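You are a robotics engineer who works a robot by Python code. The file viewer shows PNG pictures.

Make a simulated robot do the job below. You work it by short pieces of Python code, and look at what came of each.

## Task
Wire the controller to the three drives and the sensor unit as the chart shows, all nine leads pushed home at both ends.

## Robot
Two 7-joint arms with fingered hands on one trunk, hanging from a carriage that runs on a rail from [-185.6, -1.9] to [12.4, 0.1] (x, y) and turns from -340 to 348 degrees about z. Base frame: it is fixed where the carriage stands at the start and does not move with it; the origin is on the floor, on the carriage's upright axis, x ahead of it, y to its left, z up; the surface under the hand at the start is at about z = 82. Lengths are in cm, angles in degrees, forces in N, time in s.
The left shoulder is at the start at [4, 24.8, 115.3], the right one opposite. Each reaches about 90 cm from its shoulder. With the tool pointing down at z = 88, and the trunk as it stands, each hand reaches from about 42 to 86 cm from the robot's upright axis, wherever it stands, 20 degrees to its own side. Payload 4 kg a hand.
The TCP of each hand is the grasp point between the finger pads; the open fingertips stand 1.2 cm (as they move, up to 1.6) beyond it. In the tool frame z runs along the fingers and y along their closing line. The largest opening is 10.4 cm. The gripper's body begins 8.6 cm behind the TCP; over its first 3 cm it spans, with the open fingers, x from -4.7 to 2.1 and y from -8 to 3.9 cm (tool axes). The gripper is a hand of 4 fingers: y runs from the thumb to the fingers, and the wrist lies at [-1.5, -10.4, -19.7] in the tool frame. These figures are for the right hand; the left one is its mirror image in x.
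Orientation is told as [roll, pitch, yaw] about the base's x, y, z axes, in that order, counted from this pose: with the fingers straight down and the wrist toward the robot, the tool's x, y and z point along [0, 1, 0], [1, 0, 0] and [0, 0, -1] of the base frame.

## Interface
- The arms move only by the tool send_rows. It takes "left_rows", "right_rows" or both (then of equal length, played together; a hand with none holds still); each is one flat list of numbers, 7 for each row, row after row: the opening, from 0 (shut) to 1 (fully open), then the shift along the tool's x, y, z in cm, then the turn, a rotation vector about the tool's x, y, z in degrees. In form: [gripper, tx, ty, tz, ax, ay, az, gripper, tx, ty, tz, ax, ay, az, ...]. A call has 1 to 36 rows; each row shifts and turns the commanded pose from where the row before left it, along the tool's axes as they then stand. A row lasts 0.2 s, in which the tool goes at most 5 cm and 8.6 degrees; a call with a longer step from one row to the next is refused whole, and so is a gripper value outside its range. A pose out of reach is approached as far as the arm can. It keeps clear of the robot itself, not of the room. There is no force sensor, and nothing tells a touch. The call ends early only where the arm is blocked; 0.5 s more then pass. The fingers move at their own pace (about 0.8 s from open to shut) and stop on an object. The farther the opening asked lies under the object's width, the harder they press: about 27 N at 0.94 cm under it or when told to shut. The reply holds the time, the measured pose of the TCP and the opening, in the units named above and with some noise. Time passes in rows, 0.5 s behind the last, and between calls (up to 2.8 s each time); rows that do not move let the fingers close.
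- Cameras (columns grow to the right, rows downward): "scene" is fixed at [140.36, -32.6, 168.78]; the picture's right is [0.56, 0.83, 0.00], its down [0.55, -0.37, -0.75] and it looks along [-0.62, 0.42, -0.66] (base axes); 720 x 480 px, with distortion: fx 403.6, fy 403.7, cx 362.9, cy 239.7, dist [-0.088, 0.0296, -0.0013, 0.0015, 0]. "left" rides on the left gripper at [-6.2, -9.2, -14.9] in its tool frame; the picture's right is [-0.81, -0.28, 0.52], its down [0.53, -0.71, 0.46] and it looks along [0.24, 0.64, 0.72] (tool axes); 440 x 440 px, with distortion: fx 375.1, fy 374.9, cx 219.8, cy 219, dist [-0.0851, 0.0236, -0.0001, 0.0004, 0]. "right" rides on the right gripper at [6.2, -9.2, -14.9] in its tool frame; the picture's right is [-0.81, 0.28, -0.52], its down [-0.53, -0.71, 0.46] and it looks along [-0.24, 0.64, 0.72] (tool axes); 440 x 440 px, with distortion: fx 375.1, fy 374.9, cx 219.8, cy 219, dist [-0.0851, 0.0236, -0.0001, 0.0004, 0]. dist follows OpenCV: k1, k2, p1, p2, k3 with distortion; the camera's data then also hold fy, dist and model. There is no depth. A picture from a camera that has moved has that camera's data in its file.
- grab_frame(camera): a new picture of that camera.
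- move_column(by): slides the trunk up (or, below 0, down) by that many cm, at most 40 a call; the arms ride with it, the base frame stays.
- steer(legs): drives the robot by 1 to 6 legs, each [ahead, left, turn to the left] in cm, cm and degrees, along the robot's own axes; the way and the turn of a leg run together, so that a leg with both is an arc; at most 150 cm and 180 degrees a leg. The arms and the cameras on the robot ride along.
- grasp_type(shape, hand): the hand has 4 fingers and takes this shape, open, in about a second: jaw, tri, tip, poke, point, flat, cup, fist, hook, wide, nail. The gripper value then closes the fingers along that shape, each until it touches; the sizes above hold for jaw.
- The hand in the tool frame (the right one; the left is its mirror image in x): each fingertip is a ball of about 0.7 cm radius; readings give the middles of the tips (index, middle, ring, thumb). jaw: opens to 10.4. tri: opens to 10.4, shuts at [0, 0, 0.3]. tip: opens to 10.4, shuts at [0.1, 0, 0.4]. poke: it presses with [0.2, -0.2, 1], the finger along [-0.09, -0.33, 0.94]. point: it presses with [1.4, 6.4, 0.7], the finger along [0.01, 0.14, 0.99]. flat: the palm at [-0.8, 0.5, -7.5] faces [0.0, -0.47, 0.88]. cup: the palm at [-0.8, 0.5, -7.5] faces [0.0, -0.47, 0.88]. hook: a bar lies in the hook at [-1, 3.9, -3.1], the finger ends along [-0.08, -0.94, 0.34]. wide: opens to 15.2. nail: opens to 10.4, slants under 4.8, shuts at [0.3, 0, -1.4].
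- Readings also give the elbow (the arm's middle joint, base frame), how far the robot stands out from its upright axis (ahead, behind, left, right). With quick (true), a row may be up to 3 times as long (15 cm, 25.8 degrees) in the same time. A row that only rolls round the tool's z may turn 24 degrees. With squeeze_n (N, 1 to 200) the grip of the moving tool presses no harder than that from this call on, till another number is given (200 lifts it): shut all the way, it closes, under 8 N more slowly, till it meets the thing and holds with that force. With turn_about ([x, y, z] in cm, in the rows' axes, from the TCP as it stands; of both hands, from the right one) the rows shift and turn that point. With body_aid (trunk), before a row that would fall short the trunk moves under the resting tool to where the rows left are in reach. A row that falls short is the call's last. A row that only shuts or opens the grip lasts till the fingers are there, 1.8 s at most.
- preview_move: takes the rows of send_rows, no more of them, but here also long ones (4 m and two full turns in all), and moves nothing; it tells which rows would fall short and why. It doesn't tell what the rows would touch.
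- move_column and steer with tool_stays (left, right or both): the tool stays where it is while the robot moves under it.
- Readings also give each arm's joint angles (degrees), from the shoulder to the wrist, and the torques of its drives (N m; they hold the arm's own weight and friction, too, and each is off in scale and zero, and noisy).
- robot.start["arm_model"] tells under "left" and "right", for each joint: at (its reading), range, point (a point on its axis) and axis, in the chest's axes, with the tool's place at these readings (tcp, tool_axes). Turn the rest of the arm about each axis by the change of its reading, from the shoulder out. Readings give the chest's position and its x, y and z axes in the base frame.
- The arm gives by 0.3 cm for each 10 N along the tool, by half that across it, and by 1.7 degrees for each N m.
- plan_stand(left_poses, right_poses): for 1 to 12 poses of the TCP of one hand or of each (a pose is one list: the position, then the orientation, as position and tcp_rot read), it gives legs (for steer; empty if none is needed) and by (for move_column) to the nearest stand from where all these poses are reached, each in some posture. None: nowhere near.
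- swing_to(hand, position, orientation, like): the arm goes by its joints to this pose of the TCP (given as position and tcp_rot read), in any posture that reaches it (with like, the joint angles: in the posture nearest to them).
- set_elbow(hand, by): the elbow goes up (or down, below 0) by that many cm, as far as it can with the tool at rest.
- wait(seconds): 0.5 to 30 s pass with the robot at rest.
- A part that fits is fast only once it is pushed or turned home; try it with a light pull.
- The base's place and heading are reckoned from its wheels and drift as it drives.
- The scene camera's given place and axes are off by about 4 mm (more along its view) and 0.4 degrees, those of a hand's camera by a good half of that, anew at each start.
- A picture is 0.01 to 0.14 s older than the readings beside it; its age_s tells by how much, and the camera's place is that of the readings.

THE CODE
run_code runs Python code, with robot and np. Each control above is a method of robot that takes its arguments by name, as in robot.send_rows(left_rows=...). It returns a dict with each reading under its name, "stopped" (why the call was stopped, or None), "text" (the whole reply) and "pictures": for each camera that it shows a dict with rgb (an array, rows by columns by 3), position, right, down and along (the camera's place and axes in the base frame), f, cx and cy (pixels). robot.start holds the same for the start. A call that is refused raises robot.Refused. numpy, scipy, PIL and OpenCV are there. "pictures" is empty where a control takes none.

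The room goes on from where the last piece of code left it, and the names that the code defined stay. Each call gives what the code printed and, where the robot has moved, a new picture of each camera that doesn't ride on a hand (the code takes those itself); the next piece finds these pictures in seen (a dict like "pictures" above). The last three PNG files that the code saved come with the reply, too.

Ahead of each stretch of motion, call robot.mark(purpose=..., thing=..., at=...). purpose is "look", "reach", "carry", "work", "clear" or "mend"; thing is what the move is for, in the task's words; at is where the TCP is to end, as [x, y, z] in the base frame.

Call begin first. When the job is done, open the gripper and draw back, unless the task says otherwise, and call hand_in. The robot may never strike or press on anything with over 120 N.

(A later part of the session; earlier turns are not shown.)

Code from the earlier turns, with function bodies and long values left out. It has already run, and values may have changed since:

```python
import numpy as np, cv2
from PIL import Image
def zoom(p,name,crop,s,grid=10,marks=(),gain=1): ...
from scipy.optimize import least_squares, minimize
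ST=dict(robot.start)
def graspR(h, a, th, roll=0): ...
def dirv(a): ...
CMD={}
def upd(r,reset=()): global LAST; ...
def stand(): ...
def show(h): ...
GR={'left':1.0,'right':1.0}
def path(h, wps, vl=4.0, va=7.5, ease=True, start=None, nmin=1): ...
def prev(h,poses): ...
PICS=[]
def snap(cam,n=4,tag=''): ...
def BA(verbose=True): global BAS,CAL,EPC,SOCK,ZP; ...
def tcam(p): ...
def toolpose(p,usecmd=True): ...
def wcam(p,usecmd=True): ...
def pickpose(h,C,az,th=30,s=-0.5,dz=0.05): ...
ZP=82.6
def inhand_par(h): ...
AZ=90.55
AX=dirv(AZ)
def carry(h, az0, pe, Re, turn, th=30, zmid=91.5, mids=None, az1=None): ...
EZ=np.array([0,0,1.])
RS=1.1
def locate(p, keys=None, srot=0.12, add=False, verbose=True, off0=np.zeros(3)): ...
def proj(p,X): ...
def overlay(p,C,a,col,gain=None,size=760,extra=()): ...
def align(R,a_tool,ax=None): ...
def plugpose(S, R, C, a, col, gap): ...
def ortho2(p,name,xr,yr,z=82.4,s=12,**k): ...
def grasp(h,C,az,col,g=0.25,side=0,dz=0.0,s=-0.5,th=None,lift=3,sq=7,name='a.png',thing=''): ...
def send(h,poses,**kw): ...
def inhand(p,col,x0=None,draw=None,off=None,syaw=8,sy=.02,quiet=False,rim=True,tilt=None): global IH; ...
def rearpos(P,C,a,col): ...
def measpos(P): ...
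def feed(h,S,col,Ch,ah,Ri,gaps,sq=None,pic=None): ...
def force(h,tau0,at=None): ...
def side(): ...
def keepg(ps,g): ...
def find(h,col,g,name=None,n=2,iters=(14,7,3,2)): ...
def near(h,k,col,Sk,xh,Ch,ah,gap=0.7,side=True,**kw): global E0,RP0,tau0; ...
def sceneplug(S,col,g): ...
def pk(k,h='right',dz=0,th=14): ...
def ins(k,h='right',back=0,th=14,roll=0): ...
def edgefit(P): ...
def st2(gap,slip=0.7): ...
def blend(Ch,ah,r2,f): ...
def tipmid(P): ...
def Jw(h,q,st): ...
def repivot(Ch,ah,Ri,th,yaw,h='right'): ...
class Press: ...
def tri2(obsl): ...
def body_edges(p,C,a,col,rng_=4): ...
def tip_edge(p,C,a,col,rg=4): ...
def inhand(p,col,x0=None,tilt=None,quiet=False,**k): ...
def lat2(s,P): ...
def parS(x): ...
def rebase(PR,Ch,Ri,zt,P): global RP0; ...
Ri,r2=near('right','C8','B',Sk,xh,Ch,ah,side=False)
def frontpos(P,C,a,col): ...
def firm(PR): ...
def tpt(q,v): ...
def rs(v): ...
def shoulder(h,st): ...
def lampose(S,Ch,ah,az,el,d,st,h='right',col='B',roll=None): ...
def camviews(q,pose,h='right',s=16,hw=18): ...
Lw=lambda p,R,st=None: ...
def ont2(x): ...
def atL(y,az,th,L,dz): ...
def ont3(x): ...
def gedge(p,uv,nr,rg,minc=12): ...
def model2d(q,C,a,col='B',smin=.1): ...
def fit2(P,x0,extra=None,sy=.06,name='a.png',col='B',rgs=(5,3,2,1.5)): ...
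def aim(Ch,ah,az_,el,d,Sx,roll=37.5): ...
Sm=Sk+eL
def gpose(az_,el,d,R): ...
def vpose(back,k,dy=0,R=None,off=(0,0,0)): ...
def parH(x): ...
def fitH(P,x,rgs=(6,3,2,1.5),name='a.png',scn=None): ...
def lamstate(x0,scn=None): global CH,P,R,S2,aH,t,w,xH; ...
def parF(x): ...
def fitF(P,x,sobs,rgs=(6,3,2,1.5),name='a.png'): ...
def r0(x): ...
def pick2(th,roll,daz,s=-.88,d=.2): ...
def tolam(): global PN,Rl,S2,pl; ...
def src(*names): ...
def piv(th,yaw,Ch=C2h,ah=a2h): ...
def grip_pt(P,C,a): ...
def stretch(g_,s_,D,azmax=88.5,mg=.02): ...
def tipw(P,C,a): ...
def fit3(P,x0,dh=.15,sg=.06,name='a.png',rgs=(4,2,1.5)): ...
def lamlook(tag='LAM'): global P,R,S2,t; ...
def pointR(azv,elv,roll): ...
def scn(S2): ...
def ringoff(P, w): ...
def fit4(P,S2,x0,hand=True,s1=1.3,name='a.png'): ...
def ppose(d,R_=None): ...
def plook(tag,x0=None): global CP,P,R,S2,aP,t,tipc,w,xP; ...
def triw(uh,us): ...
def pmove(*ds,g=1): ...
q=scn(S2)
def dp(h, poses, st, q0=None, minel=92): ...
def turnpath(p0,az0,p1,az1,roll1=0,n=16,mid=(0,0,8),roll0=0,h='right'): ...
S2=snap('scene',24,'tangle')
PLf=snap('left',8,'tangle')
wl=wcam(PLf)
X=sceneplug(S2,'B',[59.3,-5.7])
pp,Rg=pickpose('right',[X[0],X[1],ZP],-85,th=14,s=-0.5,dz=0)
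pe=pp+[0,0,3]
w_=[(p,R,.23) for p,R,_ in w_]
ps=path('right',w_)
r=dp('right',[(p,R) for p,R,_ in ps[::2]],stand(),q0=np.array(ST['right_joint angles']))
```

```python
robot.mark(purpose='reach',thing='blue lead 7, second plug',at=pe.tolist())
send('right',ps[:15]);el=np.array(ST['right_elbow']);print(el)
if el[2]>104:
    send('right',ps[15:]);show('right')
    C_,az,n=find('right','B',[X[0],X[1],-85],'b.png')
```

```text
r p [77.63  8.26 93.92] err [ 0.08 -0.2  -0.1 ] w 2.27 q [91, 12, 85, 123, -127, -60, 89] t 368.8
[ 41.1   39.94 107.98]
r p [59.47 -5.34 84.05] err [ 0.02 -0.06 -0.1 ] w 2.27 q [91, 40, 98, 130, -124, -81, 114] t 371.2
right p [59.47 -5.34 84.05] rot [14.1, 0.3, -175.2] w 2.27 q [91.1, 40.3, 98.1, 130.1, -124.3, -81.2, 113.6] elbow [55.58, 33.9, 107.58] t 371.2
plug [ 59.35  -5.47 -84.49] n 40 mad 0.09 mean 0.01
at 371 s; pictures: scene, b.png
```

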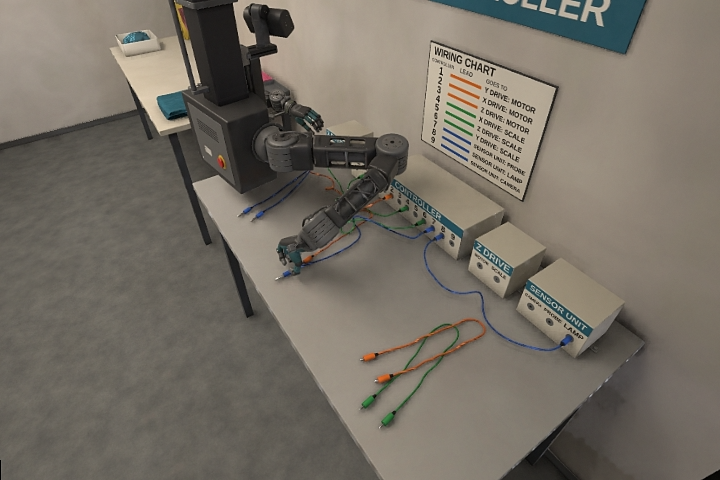

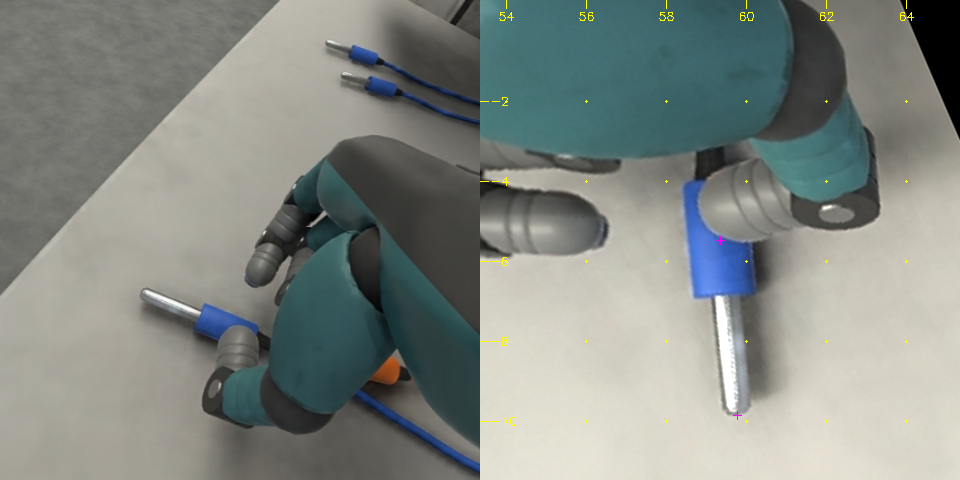

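```python
xh,Ch,ah=grasp('right',C_,az,'B',g=0.23,dz=-0.03,s=-.65,thing='blue lead 7, second plug to SENSOR UNIT PROBE');show('right')
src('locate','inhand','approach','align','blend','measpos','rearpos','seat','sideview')
```

```text
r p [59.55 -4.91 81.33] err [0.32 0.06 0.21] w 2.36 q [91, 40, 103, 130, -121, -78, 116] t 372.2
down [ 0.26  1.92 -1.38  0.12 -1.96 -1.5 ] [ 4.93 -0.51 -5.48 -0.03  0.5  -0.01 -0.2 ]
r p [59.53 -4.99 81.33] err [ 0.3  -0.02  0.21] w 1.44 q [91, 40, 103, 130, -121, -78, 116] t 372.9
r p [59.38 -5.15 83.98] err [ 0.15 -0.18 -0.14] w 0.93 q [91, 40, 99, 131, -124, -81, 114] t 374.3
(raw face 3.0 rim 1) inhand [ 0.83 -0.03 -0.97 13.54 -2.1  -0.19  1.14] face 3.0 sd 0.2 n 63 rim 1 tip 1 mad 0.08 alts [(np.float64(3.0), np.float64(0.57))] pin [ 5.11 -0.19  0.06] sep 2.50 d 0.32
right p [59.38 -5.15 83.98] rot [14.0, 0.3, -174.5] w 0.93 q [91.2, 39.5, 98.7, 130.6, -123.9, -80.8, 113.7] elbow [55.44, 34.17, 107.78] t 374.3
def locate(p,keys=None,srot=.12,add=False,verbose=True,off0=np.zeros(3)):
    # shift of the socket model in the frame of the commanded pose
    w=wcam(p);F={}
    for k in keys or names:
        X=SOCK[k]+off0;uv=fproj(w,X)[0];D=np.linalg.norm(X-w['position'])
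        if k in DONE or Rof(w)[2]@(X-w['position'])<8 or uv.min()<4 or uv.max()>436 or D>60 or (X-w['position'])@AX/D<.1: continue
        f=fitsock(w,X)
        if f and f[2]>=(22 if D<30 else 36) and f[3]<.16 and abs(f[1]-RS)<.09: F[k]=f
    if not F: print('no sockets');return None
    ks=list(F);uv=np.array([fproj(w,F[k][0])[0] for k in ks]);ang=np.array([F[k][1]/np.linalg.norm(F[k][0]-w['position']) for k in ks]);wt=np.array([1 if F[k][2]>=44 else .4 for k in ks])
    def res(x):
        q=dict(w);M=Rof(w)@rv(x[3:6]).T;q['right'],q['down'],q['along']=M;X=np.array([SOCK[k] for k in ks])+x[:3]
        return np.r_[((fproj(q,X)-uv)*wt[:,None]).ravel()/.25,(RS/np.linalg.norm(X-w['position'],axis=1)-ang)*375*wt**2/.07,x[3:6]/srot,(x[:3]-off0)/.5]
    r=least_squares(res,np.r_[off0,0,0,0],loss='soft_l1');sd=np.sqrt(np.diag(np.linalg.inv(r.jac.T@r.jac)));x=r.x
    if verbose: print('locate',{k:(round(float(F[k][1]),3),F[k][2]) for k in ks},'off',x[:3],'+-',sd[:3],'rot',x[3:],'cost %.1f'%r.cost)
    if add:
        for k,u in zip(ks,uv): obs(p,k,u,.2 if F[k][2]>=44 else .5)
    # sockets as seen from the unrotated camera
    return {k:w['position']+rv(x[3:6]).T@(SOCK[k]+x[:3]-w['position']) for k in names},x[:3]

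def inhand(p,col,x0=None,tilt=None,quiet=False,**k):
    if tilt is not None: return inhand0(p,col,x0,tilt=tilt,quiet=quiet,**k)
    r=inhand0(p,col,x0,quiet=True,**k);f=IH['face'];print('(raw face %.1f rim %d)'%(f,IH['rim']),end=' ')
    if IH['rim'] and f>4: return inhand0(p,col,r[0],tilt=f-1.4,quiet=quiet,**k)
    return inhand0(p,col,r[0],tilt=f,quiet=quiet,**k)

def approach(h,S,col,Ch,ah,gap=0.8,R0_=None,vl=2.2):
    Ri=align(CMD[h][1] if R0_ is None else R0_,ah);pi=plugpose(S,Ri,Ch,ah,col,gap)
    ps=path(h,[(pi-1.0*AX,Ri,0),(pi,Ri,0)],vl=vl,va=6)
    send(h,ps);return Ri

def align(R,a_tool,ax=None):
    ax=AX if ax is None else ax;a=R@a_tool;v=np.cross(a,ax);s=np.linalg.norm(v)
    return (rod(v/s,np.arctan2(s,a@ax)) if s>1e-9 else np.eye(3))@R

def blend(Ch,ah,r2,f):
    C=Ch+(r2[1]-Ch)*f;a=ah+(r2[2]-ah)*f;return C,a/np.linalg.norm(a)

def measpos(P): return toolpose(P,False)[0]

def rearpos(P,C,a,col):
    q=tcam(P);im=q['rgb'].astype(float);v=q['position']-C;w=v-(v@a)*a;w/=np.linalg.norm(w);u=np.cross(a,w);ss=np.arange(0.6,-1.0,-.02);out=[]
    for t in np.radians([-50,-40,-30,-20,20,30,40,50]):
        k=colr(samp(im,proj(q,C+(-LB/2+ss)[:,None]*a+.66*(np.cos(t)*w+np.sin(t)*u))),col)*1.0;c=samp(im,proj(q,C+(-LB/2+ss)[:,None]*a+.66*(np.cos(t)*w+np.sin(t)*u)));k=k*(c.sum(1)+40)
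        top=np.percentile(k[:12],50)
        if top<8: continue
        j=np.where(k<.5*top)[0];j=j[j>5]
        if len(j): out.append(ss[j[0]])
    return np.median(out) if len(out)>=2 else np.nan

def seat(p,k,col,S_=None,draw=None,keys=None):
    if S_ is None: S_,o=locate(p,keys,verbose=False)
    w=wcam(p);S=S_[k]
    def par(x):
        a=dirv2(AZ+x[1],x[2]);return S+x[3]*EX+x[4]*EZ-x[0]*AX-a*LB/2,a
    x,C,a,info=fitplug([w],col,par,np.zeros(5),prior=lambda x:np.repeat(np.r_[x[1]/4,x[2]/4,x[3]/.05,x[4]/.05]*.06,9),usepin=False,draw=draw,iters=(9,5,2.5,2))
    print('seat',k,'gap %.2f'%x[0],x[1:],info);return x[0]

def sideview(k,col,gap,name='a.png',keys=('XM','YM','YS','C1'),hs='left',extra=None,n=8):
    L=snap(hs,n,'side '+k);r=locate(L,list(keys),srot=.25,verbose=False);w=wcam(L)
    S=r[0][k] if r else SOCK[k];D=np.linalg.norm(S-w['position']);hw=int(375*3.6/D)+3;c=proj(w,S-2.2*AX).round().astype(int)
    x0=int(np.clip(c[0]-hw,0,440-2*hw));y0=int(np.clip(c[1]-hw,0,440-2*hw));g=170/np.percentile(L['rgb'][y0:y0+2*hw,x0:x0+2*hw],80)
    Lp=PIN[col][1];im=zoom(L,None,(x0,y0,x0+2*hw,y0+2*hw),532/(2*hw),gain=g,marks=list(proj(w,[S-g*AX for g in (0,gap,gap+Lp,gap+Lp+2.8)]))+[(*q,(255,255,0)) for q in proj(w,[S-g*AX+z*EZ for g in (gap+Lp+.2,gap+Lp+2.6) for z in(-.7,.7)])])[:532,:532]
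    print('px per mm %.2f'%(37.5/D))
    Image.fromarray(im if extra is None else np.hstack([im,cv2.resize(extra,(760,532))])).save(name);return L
at 374 s; pictures: scene, a.png
```

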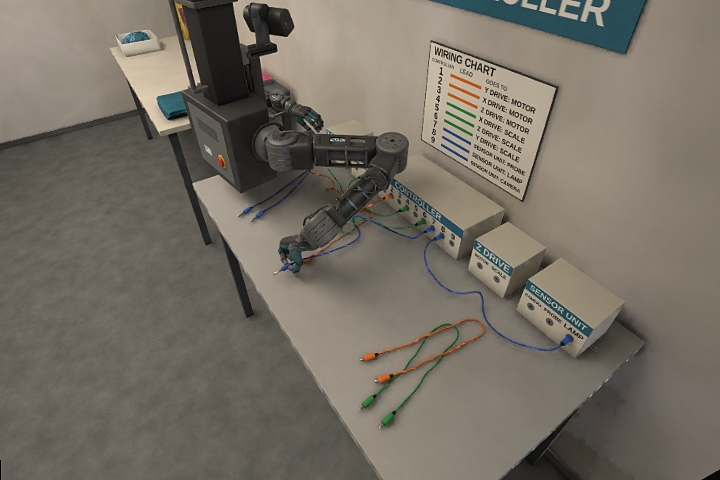

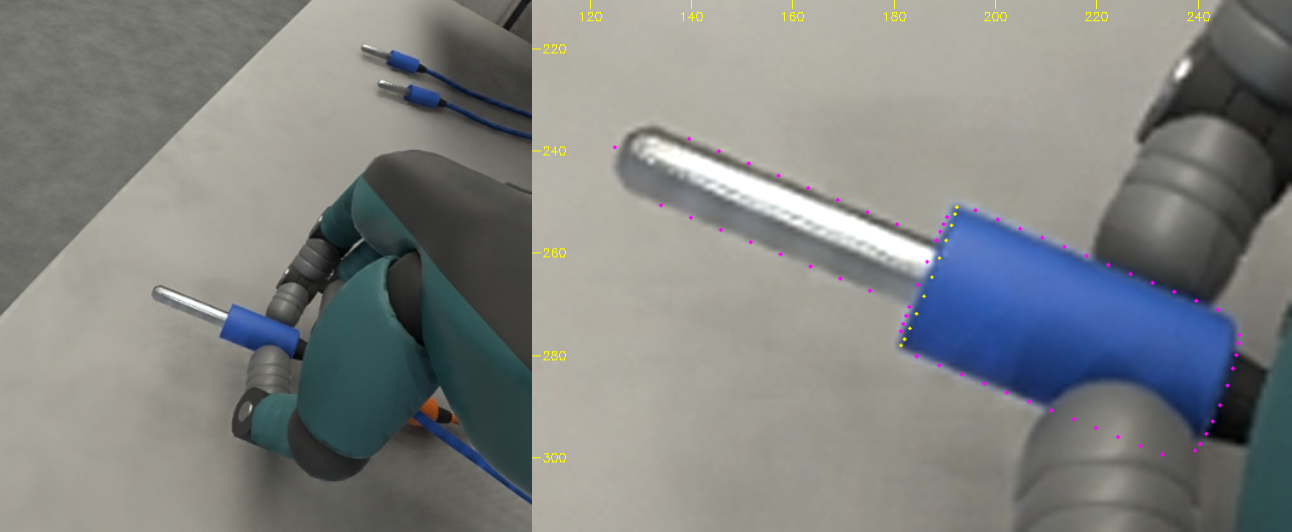

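```python
print(SOCK['LAM'],SOCK['PRO'],SOCK['CAM'])
SP=Sm+SOCK['PRO']-SOCK['LAM'];SCm=Sm+SOCK['CAM']-SOCK['LAM'];print(SP,SCm)
Re=align(graspR('right',AX,14,-42),ah);pe=plugpose(SP+[0,0,.15],Re,Ch,ah,'B',2.6);print(pe,Lw(pe,Re),Lw(pe+AX*6.7,Re))
wps=[(np.array(p,float),graspR('right',dirv(a_),14,ro),0) for p,a_,ro in [((62,-4.5,88),-75,0),((72,-1,92),-42,0),((86,9,94),0,-8),((103,22,92.5),50,-25)]]+[(pe,Re,0)]
ps=keepg(path('right',wps),0);print(len(ps),[np.round(p).tolist() for p,_,_ in ps[::3]])
ok=prev('right',ps+[(pe+AX*3.5,Re,0),(pe+AX*6.7,Re,0)])
r=dp('right',[(p,R) for p,R,_ in ps[::2]],stand(),q0=np.array(ST['right_joint angles']));print(r[1]);print(np.round(r[0][::2]).astype(int))
if ok:
    robot.mark(purpose='carry',thing='blue lead 7, second plug to SENSOR UNIT PROBE',at=pe.tolist())
    send('right',ps[:15],squeeze_n=10);show('right')
    S2=snap('scene',6,'mid carry');zoom(S2,'a.png',(300,150,540,330),6,grid=20,gain=1.5)
```

```text
[121.93  40.31  86.75] [115.91  40.26  86.75] [109.86  40.2   86.75]
[115.63  40.21  86.92] [109.58  40.16  86.92]
[116.47  32.64  86.23] 64.69662277299659 66.91731030602652
26 [[60.0, -5.0, 86.0], [67.0, -3.0, 90.0], [73.0, -0.0, 92.0], [80.0, 5.0, 94.0], [87.0, 10.0, 94.0], [94.0, 15.0, 94.0], [101.0, 21.0, 93.0], [108.0, 26.0, 91.0], [115.0, 32.0, 87.0]]
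preview: 28 every row is in reach
37.160123674135825
[[  86   37   97  130 -124  -85  109 -105   14]
 [  79   32   88  124 -123  -86   88  -95   20]
 [  76   28   84  115 -118  -80   74  -90   29]
 [  68   28   81  103 -106  -75   60  -80   40]
 [  59   29   81   94  -89  -63   47  -70   50]
 [  52   34   84   81  -67  -44   29  -65   57]
 [  40   47   92   53  -23  -18   -7  -60   51]]
r p [92.49 13.68 93.73] err [ 0.33  0.06 -0.04] w 0.98 q [92, 26, 89, 98, -127, -47, 64] t 377.9
right p [92.49 13.68 93.73] rot [15.6, -14.1, -72.3] w 0.98 q [92.5, 25.9, 88.6, 98.3, -126.8, -46.9, 64.3] elbow [48.42, 37.76, 109.08] t 377.9
at 379 s; pictures: scene, a.png
```

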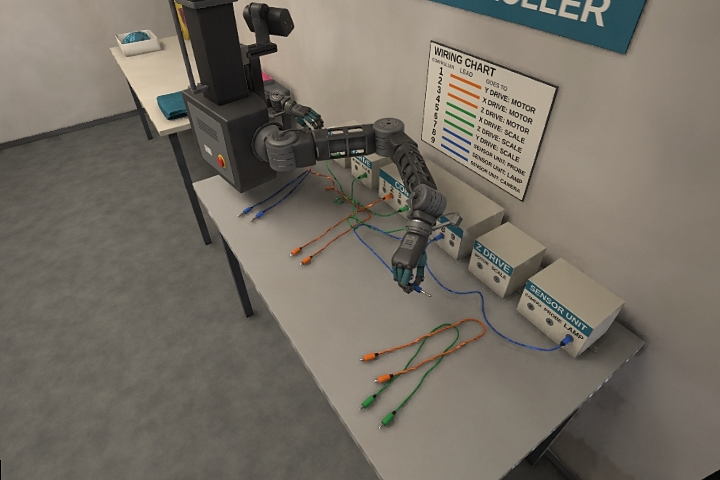

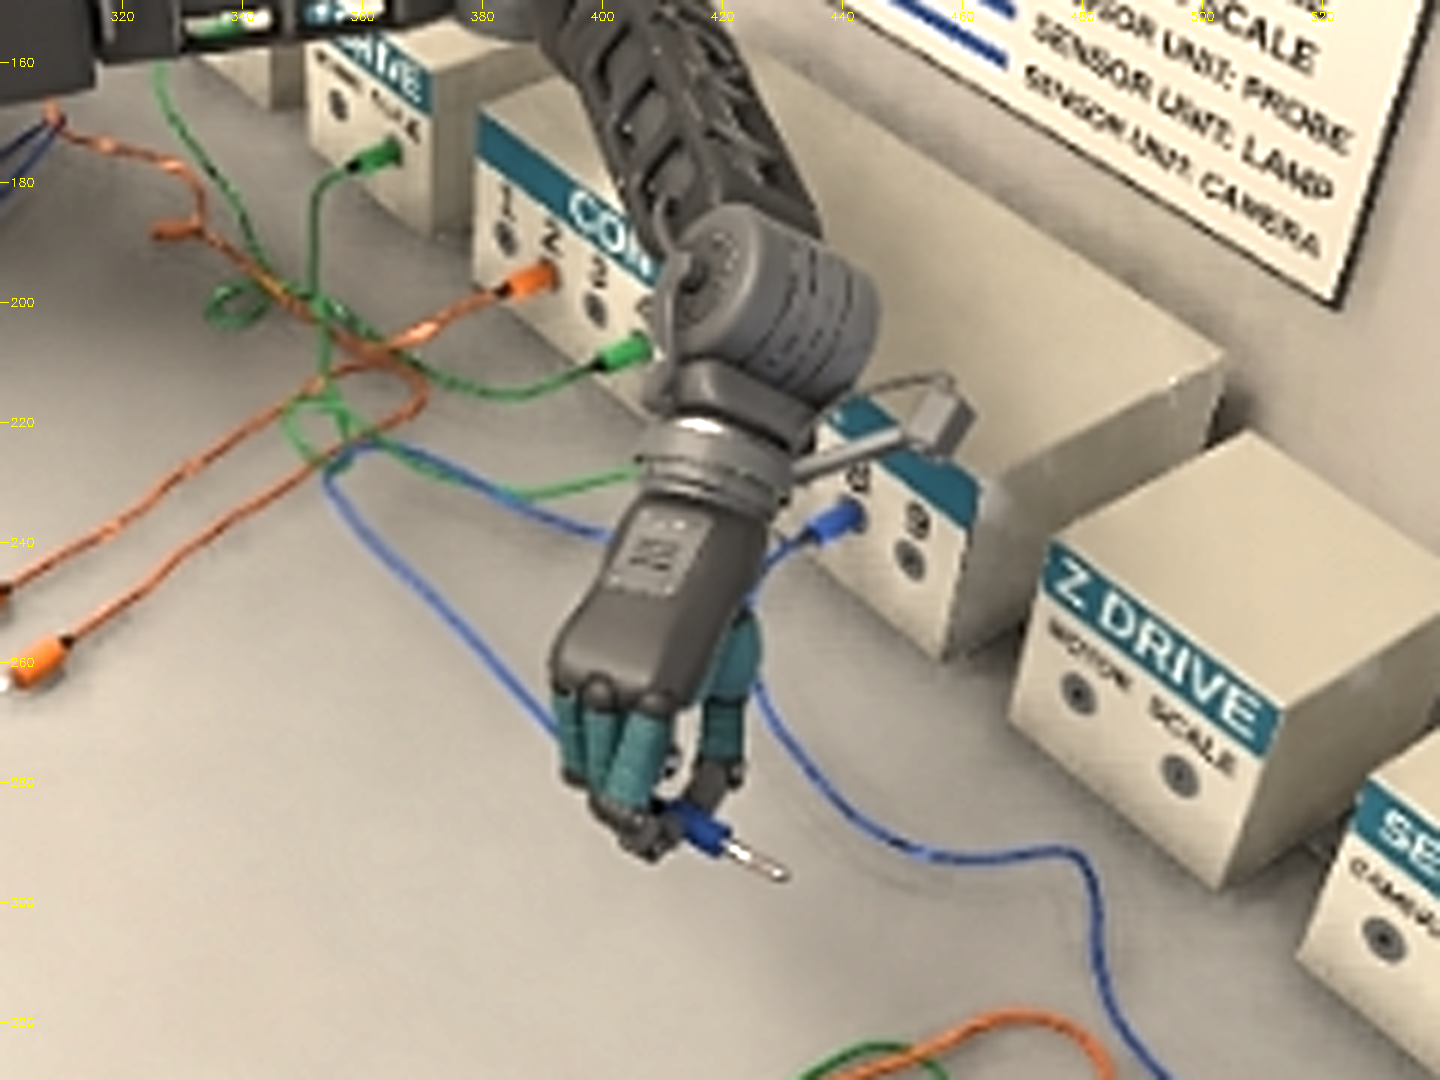

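```python
S2=snap('scene',24,'tangle');PLf=snap('left',8,'tangle');P=snap('right',2,'mid')
zoom(S2,'a.png',(338,203,388,243),26,grid=5,gain=1.6)
zoom(PLf,'b.png',(330,0,440,70),11,grid=20,gain=1.6)
r=inhand(P,'B',xh)
```

```text
(raw face 2.3 rim 1) inhand [ 0.83 -0.01 -0.96 12.41  1.1  -0.2   0.71] face 2.3 sd 0.2 n 54 rim 0 tip 1 mad 0.14 alts [(np.float64(2.3), np.float64(0.85))] pin [ 5.12  0.08 -0.02] sep 2.49 d 0.45
at 379 s; pictures: a.png, b.png
```

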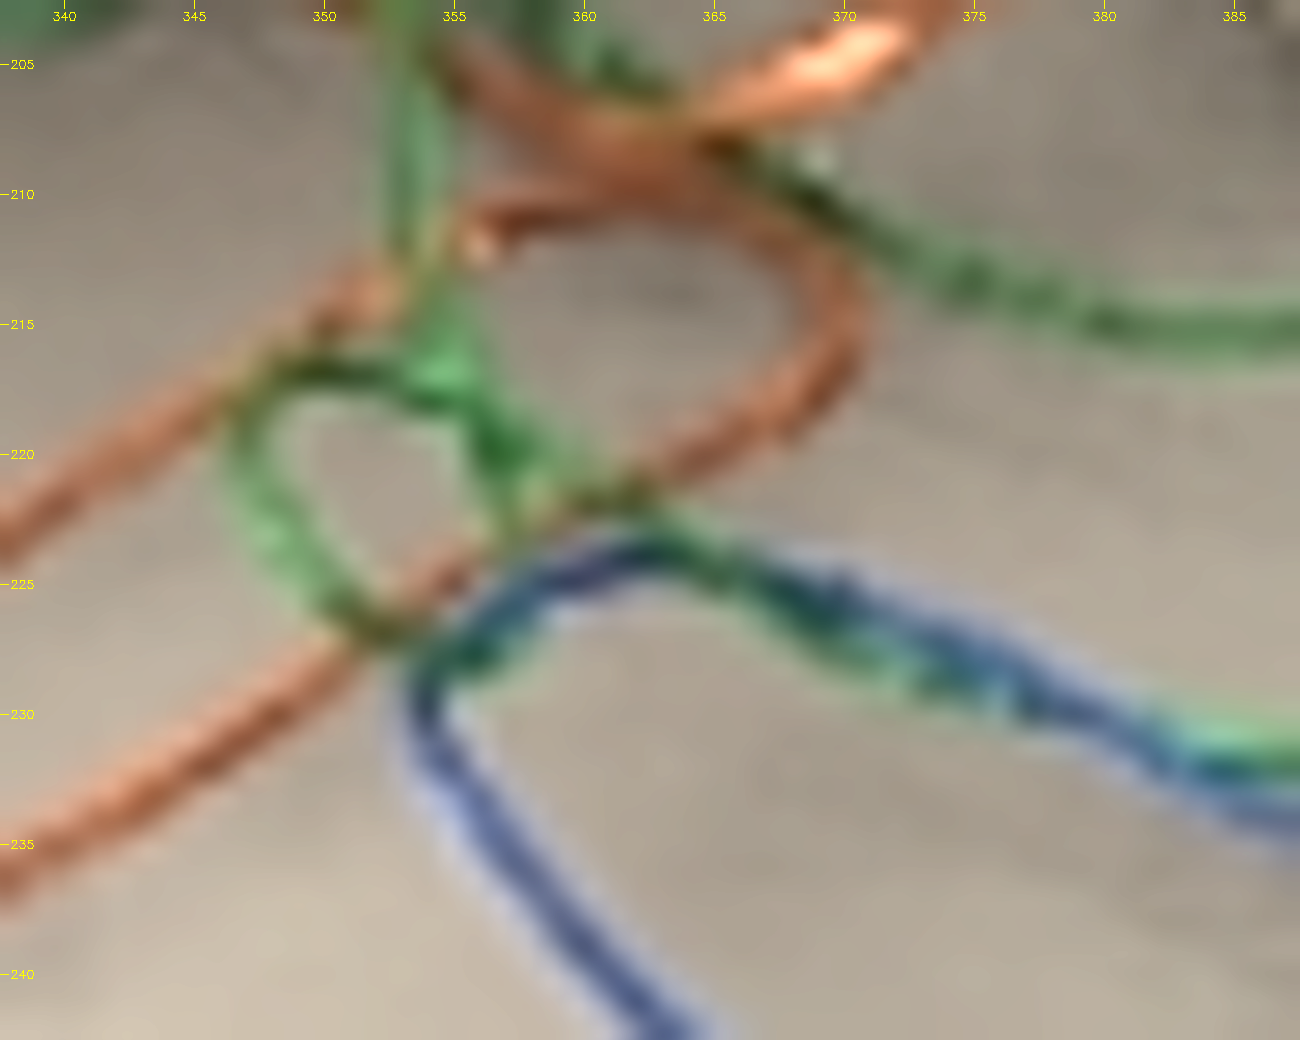

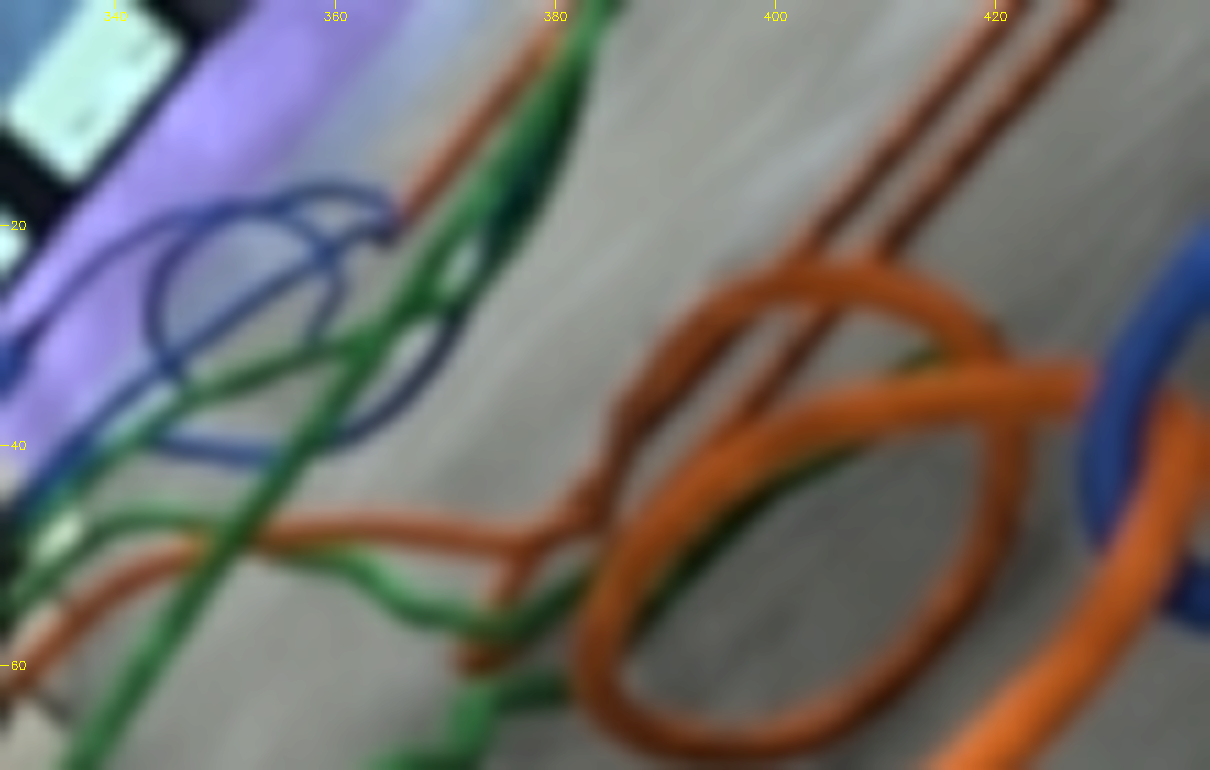

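```python
wps=[(np.array([103,23,92.]),graspR('right',dirv(52),14,-26),0),(pe,Re,0)]
ps=keepg(path('right',wps,vl=3.2),0)
if prev('right',ps): send('right',ps,squeeze_n=15)
show('right');P=snap('right',3,'before PRO');S2=snap('scene',8,'before PRO');w=wcam(P,False)
zoom(S2,'a.png',(310,150,600,380),5,grid=20,gain=1.4)
zoom(P,'b.png',(0,100,330,400),3,grid=40,gain=1.2,marks=[(*u,(255,255,0)) for u in proj(w,[SP-AX*g for g in range(7)])])
r1=inhand(P,'B',xh);Image.fromarray(overlay(tcam(P),*IH['app'],'B')).save('c.png')
```

```text
preview: 12 every row is in reach
r p [116.61  32.73  86.2 ] err [ 0.14  0.09 -0.03] w 0.69 q [108, 68, 131, 45, -159, 22, 26] t 382.0
right p [116.61  32.73  86.2 ] rot [15.4, -42.2, -2.1] w 0.69 q [107.9, 67.5, 130.7, 45.2, -158.7, 22.1, 26.5] elbow [64.93, 22.94, 108.84] t 382.0
(raw face 1.8 rim 1) inhand [ 0.84 -0.08 -0.86 14.9  -2.47  0.06  1.75] face 1.9 sd 0.2 n 38 rim 0 tip 1 mad 0.14 alts [(np.float64(1.9), np.float64(1.09))] pin [ 5.09 -0.27  0.27] sep 2.30 d 0.49
at 382 s; pictures: scene, a.png, b.png, c.png
```

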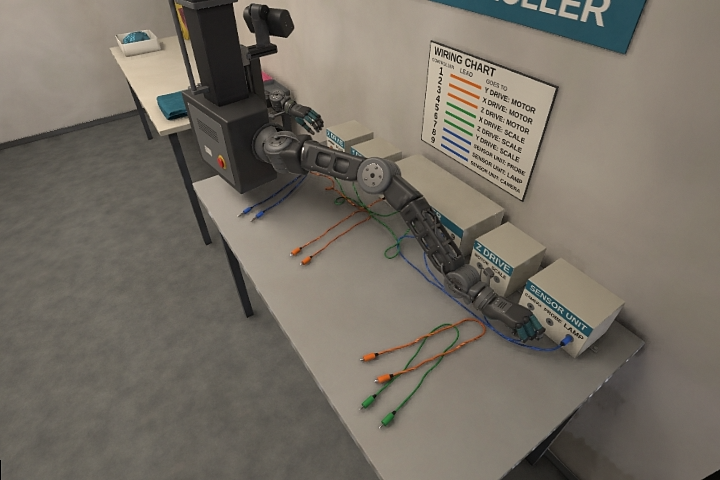

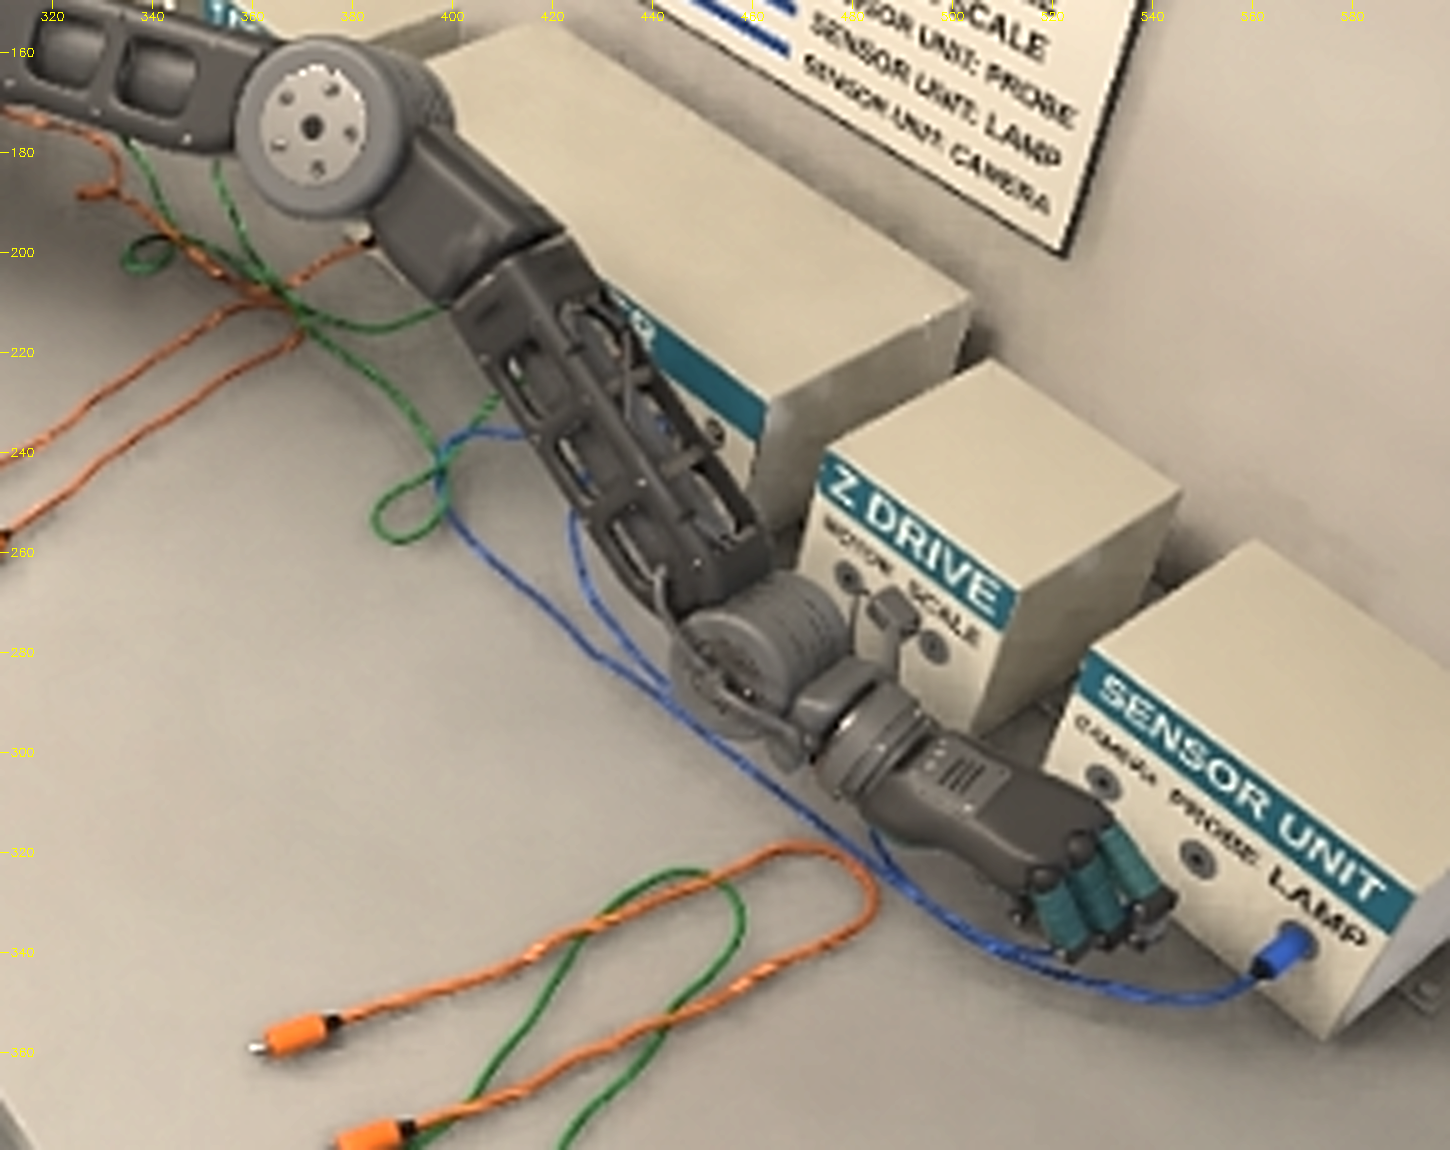

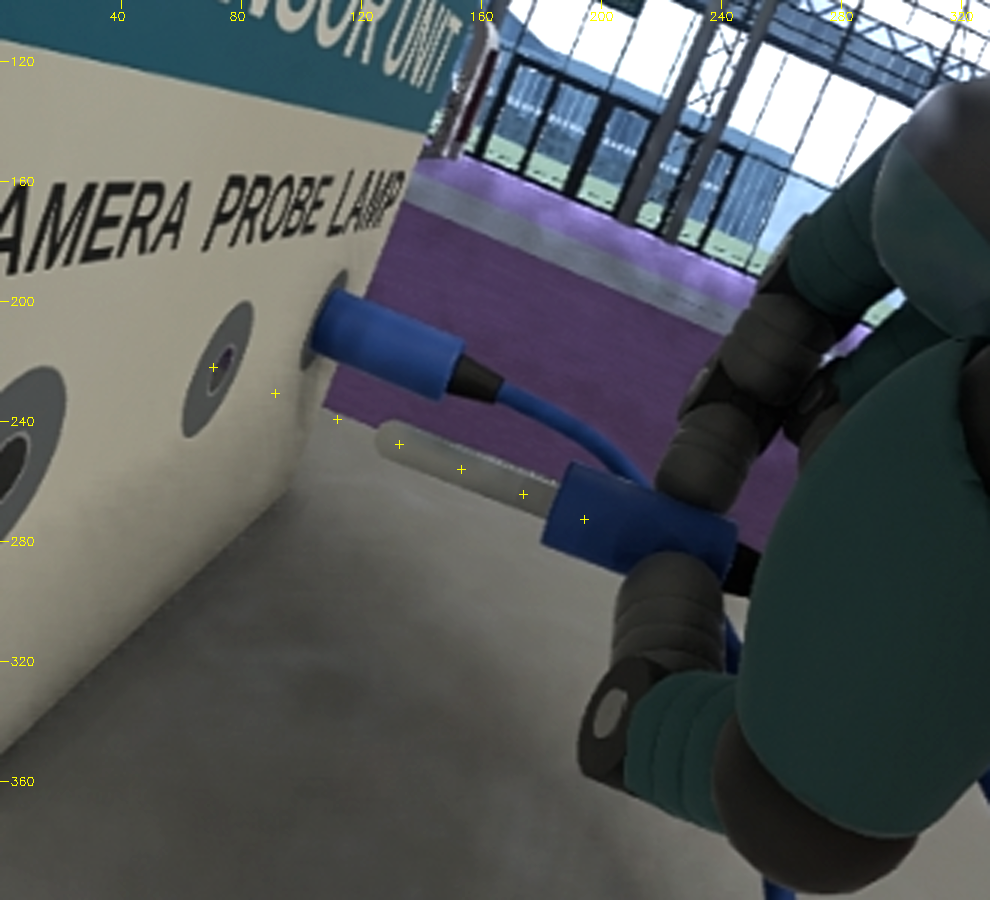

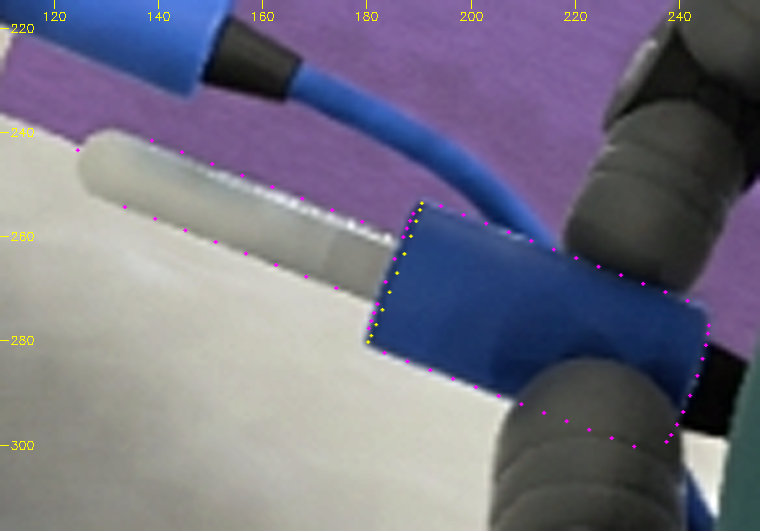

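```python
xh,Ch,ah=r1
print(r1)
def ringfit(P,S,w=None,skip=None):
    # position of a socket ring (radius RS) from its outline, face plane direction fixed
    w=wcam(P,False) if w is None else w;th=np.radians(np.arange(0,360,7.5))[:,None];X=np.array(S,float);ex=np.cross(AX,EZ)
    ring=lambda X,t:X+RS*(np.cos(t)*ex+np.sin(t)*EZ)
    for rg in (4,2,1.5):
        U=proj(w,ring(X,th));Tn=proj(w,ring(X,th+.01))-U;N=np.c_[Tn[:,1],-Tn[:,0]];N/=np.linalg.norm(N,axis=1)[:,None];E=gedge(w,U,N,rg)
        r=least_squares(lambda X:np.r_[np.nan_to_num(((E-proj(w,ring(X,th)))*N).sum(1))/.2,(X-S)/.6],X,loss='soft_l1');X=r.x
    return X,np.sqrt(np.diag(np.linalg.inv(r.jac.T@r.jac))),np.isfinite(E[:,0]).sum()
print(RS,'PRO',ringfit(P,SP),SP)
L=locate(P,['PRO','CAM'],off0=Sm-SOCK['LAM']);print(L[0]['PRO'] if L else None,'cmd frame; meas-cmd',measpos(P)-P['cmd'][0])
t,R=toolpose(P,False);print('pin tip',t+R@(Ch+4.4*ah),'axis',R@ah)
for Q in PICS[-40:]:
    if Q['cam']=='right' and Q['tag'] in('LAM st','LAM st2','LAM st3','LAM st4','point','beside boot','push4','push6','LAM done'):
        X,sd,n=ringfit(Q,SP);print(Q['tag'],X-SP,sd,n)
```

```text
(array([ 0.84, -0.08, -0.86, 14.9 , -2.47,  0.06,  1.75]), array([ 0.84, -0.08, -0.86]), array([ 0.97, -0.04,  0.26]))
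1.1 PRO (array([115.62,  40.13,  86.94]), array([0.05, 0.01, 0.01]), np.int64(48)) [115.63  40.21  86.92]
locate {'PRO': (1.139, 48)} off [-0.38 -0.2   0.14] +- [0.05 0.04 0.04] rot [ 0. -0.  0.] cost 0.1
[115.53  40.05  86.89] cmd frame; meas-cmd [0.11 0.08 0.05]
pin tip [115.83  37.73  86.91] axis [-0.    1.   -0.02]
LAM st2 [ 0.01 -0.13 -0.05] [0.03 0.01 0.01] 48
LAM st3 [ 0.01 -0.13  0.03] [0.03 0.01 0.01] 48
LAM st4 [ 0.08 -0.06 -0.04] [0.03 0.01 0.01] 48
point [-0.1  -0.04 -0.09] [0.03 0.03 0.04] 48
beside boot [-0.04 -0.1  -0.07] [0.03 0.02 0.02] 48
push4 [-0.05 -0.02 -0.13] [0.03 0.02 0.03] 48
push6 [-0.06  0.01 -0.15] [0.03 0.02 0.03] 48
LAM done [-0.08 -0.04 -0.16] [0.07 0.05 0.08] 48
at 382 s; pictures: none, as the robot has not moved
```

```python
Sk=L[0]['PRO'];PL_=P;k='PRO';col='B'
Ch,ah=piv2=(Ch,inhand_par('right')([0,0,0,14.3,-2.5])[1])
Ri=align(CMD['right'][1],ah)
print(prev('right',[(plugpose(Sk,Ri,Ch,ah,'B',g),Ri,0) for g in (1.6,.6,-1,-2.5,-4.2)]))
robot.mark(purpose='work',thing='blue lead 7, second plug into SENSOR UNIT PROBE',at=plugpose(Sk,Ri,Ch,ah,'B',-3).tolist())
Ri,r2=near('right',k,col,Sk,xh,Ch,ah,gap=.6,side=False);P=PICS[-1];show('right')
t,R=toolpose(P,False);X,sd,n=ringfit(P,SP);print('hole',X,'tip',t+R@(r2[1]+4.4*r2[2]),t+R@(Ch+4.4*ah))
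S2=snap('scene',12,'near PRO');q=scn(S2);w=wcam(P,False)
zoom(S2,'b.png',(525,308,565,342),24,grid=5,gain=1.4,marks=[(*u,(255,255,0)) for u in proj(q,[SP-AX*g for g in range(5)])])
zoom(P,'c.png',(80,200,260,320),6,grid=20,gain=1.3,marks=[(*u,(255,255,0)) for u in proj(w,[X-AX*g for g in range(7)])])
```

```text
preview: 5 every row is in reach
True
r p [116.5   34.56  86.16] err [0.18 0.11 0.01] w 0.76 q [104, 67, 133, 43, -154, 21, 24] t 382.8
(raw face 4.4 rim 0) inhand [ 0.84 -0.05 -0.85 12.39 -2.71 -0.51 -0.4 ] face 4.2 sd 0.2 n 43 rim 1 tip 1 mad 0.14 alts [(np.float64(4.2), np.float64(1.2))] pin [ 5.13 -0.26  0.09] sep 2.37 d 0.46
Traceback (most recent call last):
  File "code227", line 6, in <module>
    Ri,r2=near('right',k,col,Sk,xh,Ch,ah,gap=.6,side=False);P=PICS[-1];show('right')
          ~~~~^^^^^^^^^^^^^^^^^^^^^^^^^^^^^^^^^^^^^^^^^^^^^
  File "code76", line 12, in near
    P=snap(h,2,'near '+k);x2,C2,a2=inhand(P,col,xh);RP0=rearpos(P,Ch,ah,col);E0=(measpos(P)-P['cmd'][0]+measpos(Pl)-Pl['cmd'][0])/2
                                                                                                        ~~~~~~~^^^^
  File "code65", line 11, in measpos
    def measpos(P): return toolpose(P,False)[0]
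                           ~~~~~~~~^^^^^^^^^
  File "code26", line 10, in toolpose
    h=p['cam'];Rc=Rof(p).T@CAMN[h]['R'];R=meanR([Rc,p['tcp'][1]]);pc=p['position']-R@CAMN[h]['t']
                           ~~~~^^^
KeyError: 'scene'
at 383 s; pictures: scene
```

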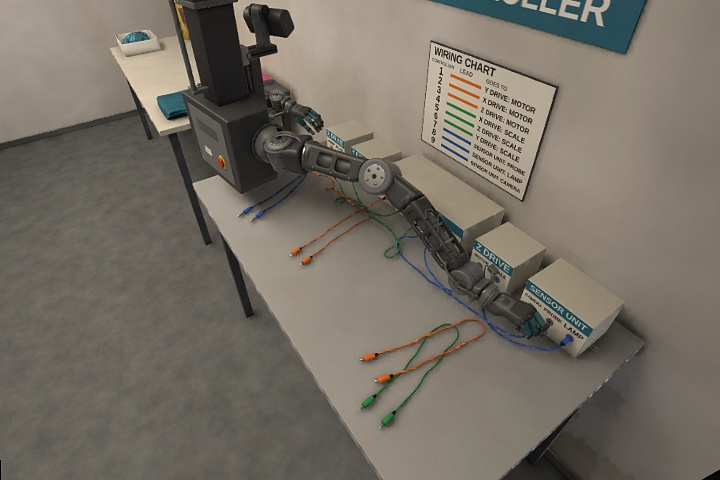

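```python
P=PICS[-1];Ri=CMD['right'][1];r2=inhand(P,col,xh);RP0=rearpos(P,Ch,ah,col);E0=(measpos(P)-P['cmd'][0]+measpos(PL_)-PL_['cmd'][0])/2
print('err look',measpos(PL_)-PL_['cmd'][0],'near',measpos(P)-P['cmd'][0]);Image.fromarray(overlay(tcam(P),*IH['app'],col)).save('a.png')
t,R=toolpose(P,False);X,sd,n=ringfit(P,SP);print('hole',X,sd,'tip',t+R@(r2[1]+4.4*r2[2]),t+R@(Ch+4.4*ah))
S2=snap('scene',12,'near PRO');q=scn(S2);w=wcam(P,False)
zoom(S2,'b.png',(525,308,565,342),24,grid=5,gain=1.4,marks=[(*u,(255,255,0)) for u in proj(q,[SP-AX*g for g in range(5)])])
zoom(P,'c.png',(80,200,260,320),6,grid=20,gain=1.3,marks=[(*u,(255,255,0)) for u in proj(w,[X-AX*g for g in range(7)])])
```

```text
(raw face 4.4 rim 0) inhand [ 0.84 -0.05 -0.85 12.39 -2.71 -0.51 -0.4 ] face 4.2 sd 0.2 n 43 rim 1 tip 1 mad 0.14 alts [(np.float64(4.2), np.float64(1.2))] pin [ 5.13 -0.26  0.09] sep 2.37 d 0.46
err look [0.11 0.08 0.05] near [0.09 0.01 0.  ]
hole [115.72  40.11  86.89] [0.06 0.01 0.02] tip [115.54  39.46  86.99] [115.62  39.46  86.88]
at 383 s; pictures: a.png, b.png, c.png
```

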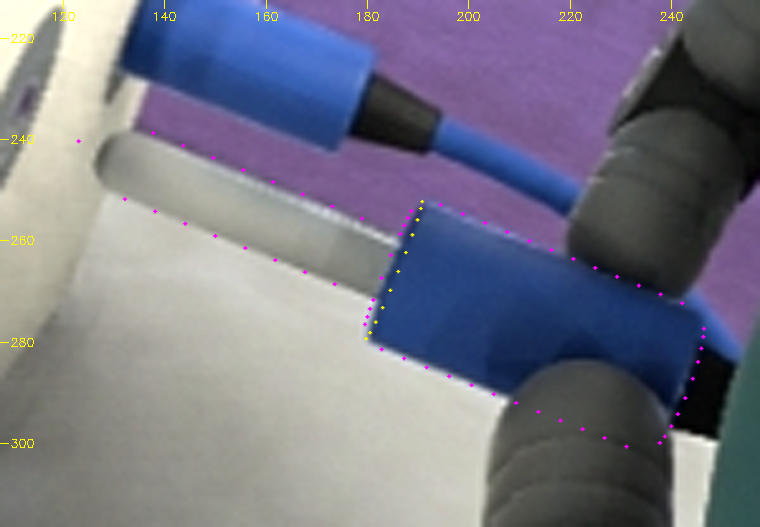

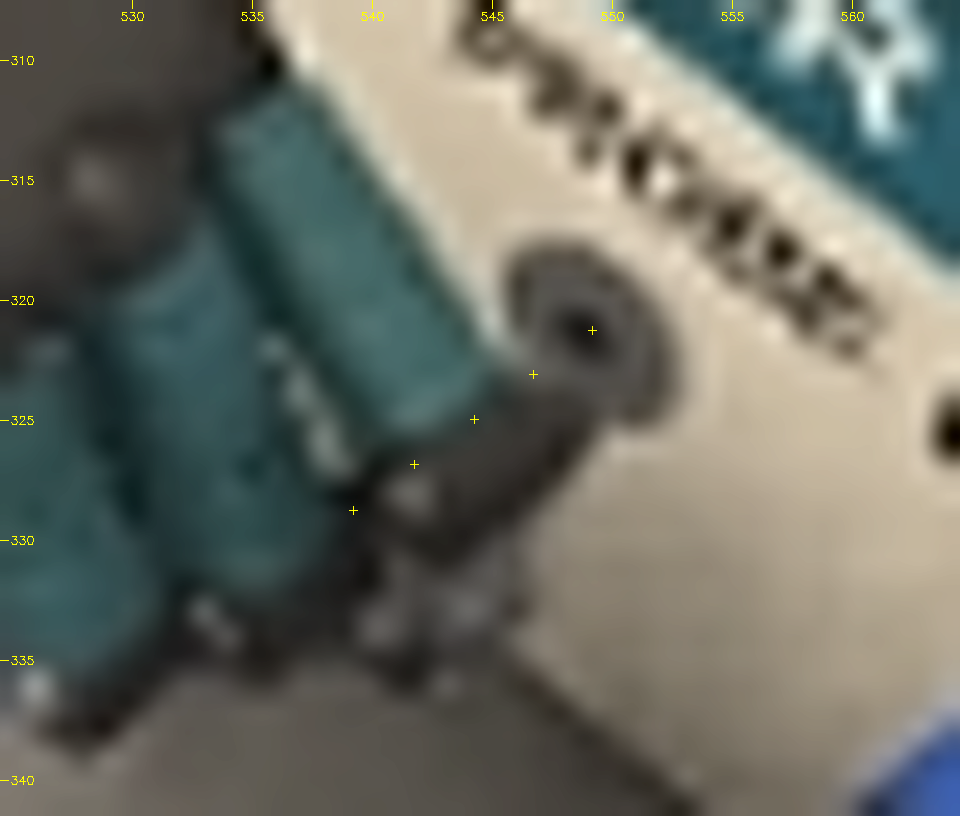

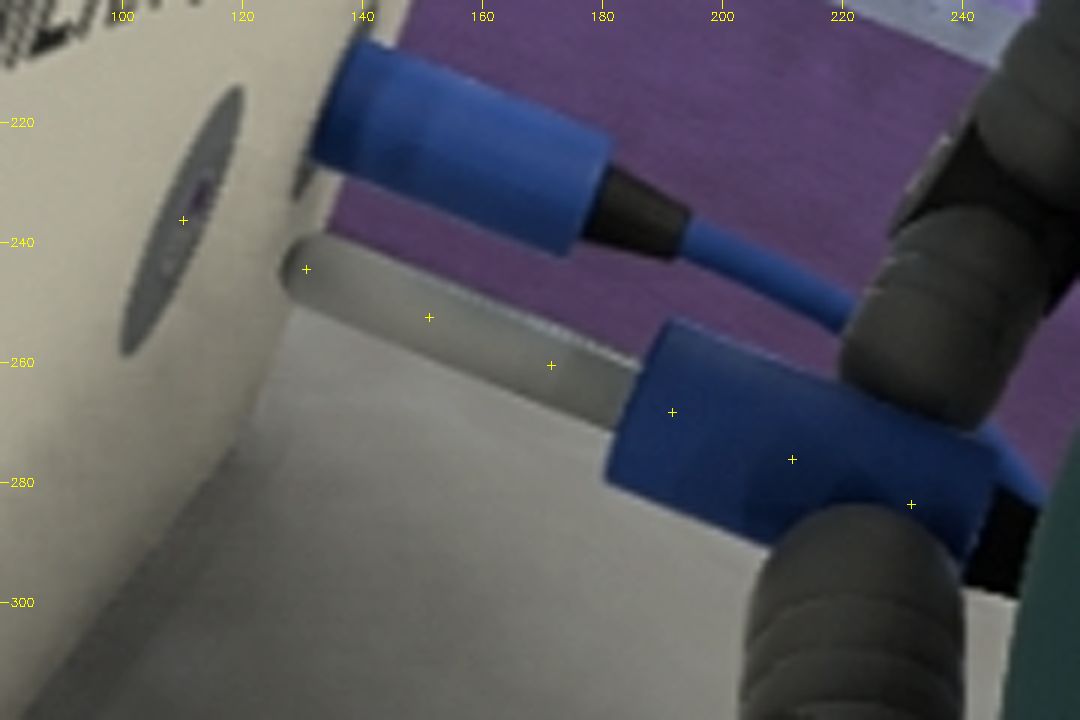

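```python
Ch,ah=blend(Ch,ah,r2,.3);o0=np.array([.05,0,.0])
d,F=feed('right',Sk+o0,col,Ch,ah,Ri,(0.25,-0.05,-0.4,-0.7),pic=None)
P=PICS[-1];w=wcam(P,False);zoom(P,'c.png',(80,200,260,320),6,grid=20,gain=1.3);print(measpos(P)-P['cmd'][0])
```

```text
r p [116.51  35.41  86.08] err [ 0.13 -0.34 -0.04] w 0.79 q [96, 65, 133, 40, -149, 18, 27] t 384.4
force [-4.1 -2.2  1.3] cmd depth 0.70 lag -0.36 shift 0.09 -> depth 0.43 of 3.00
[ 0.06 -0.31 -0.06]
at 384 s; pictures: scene, c.png
```

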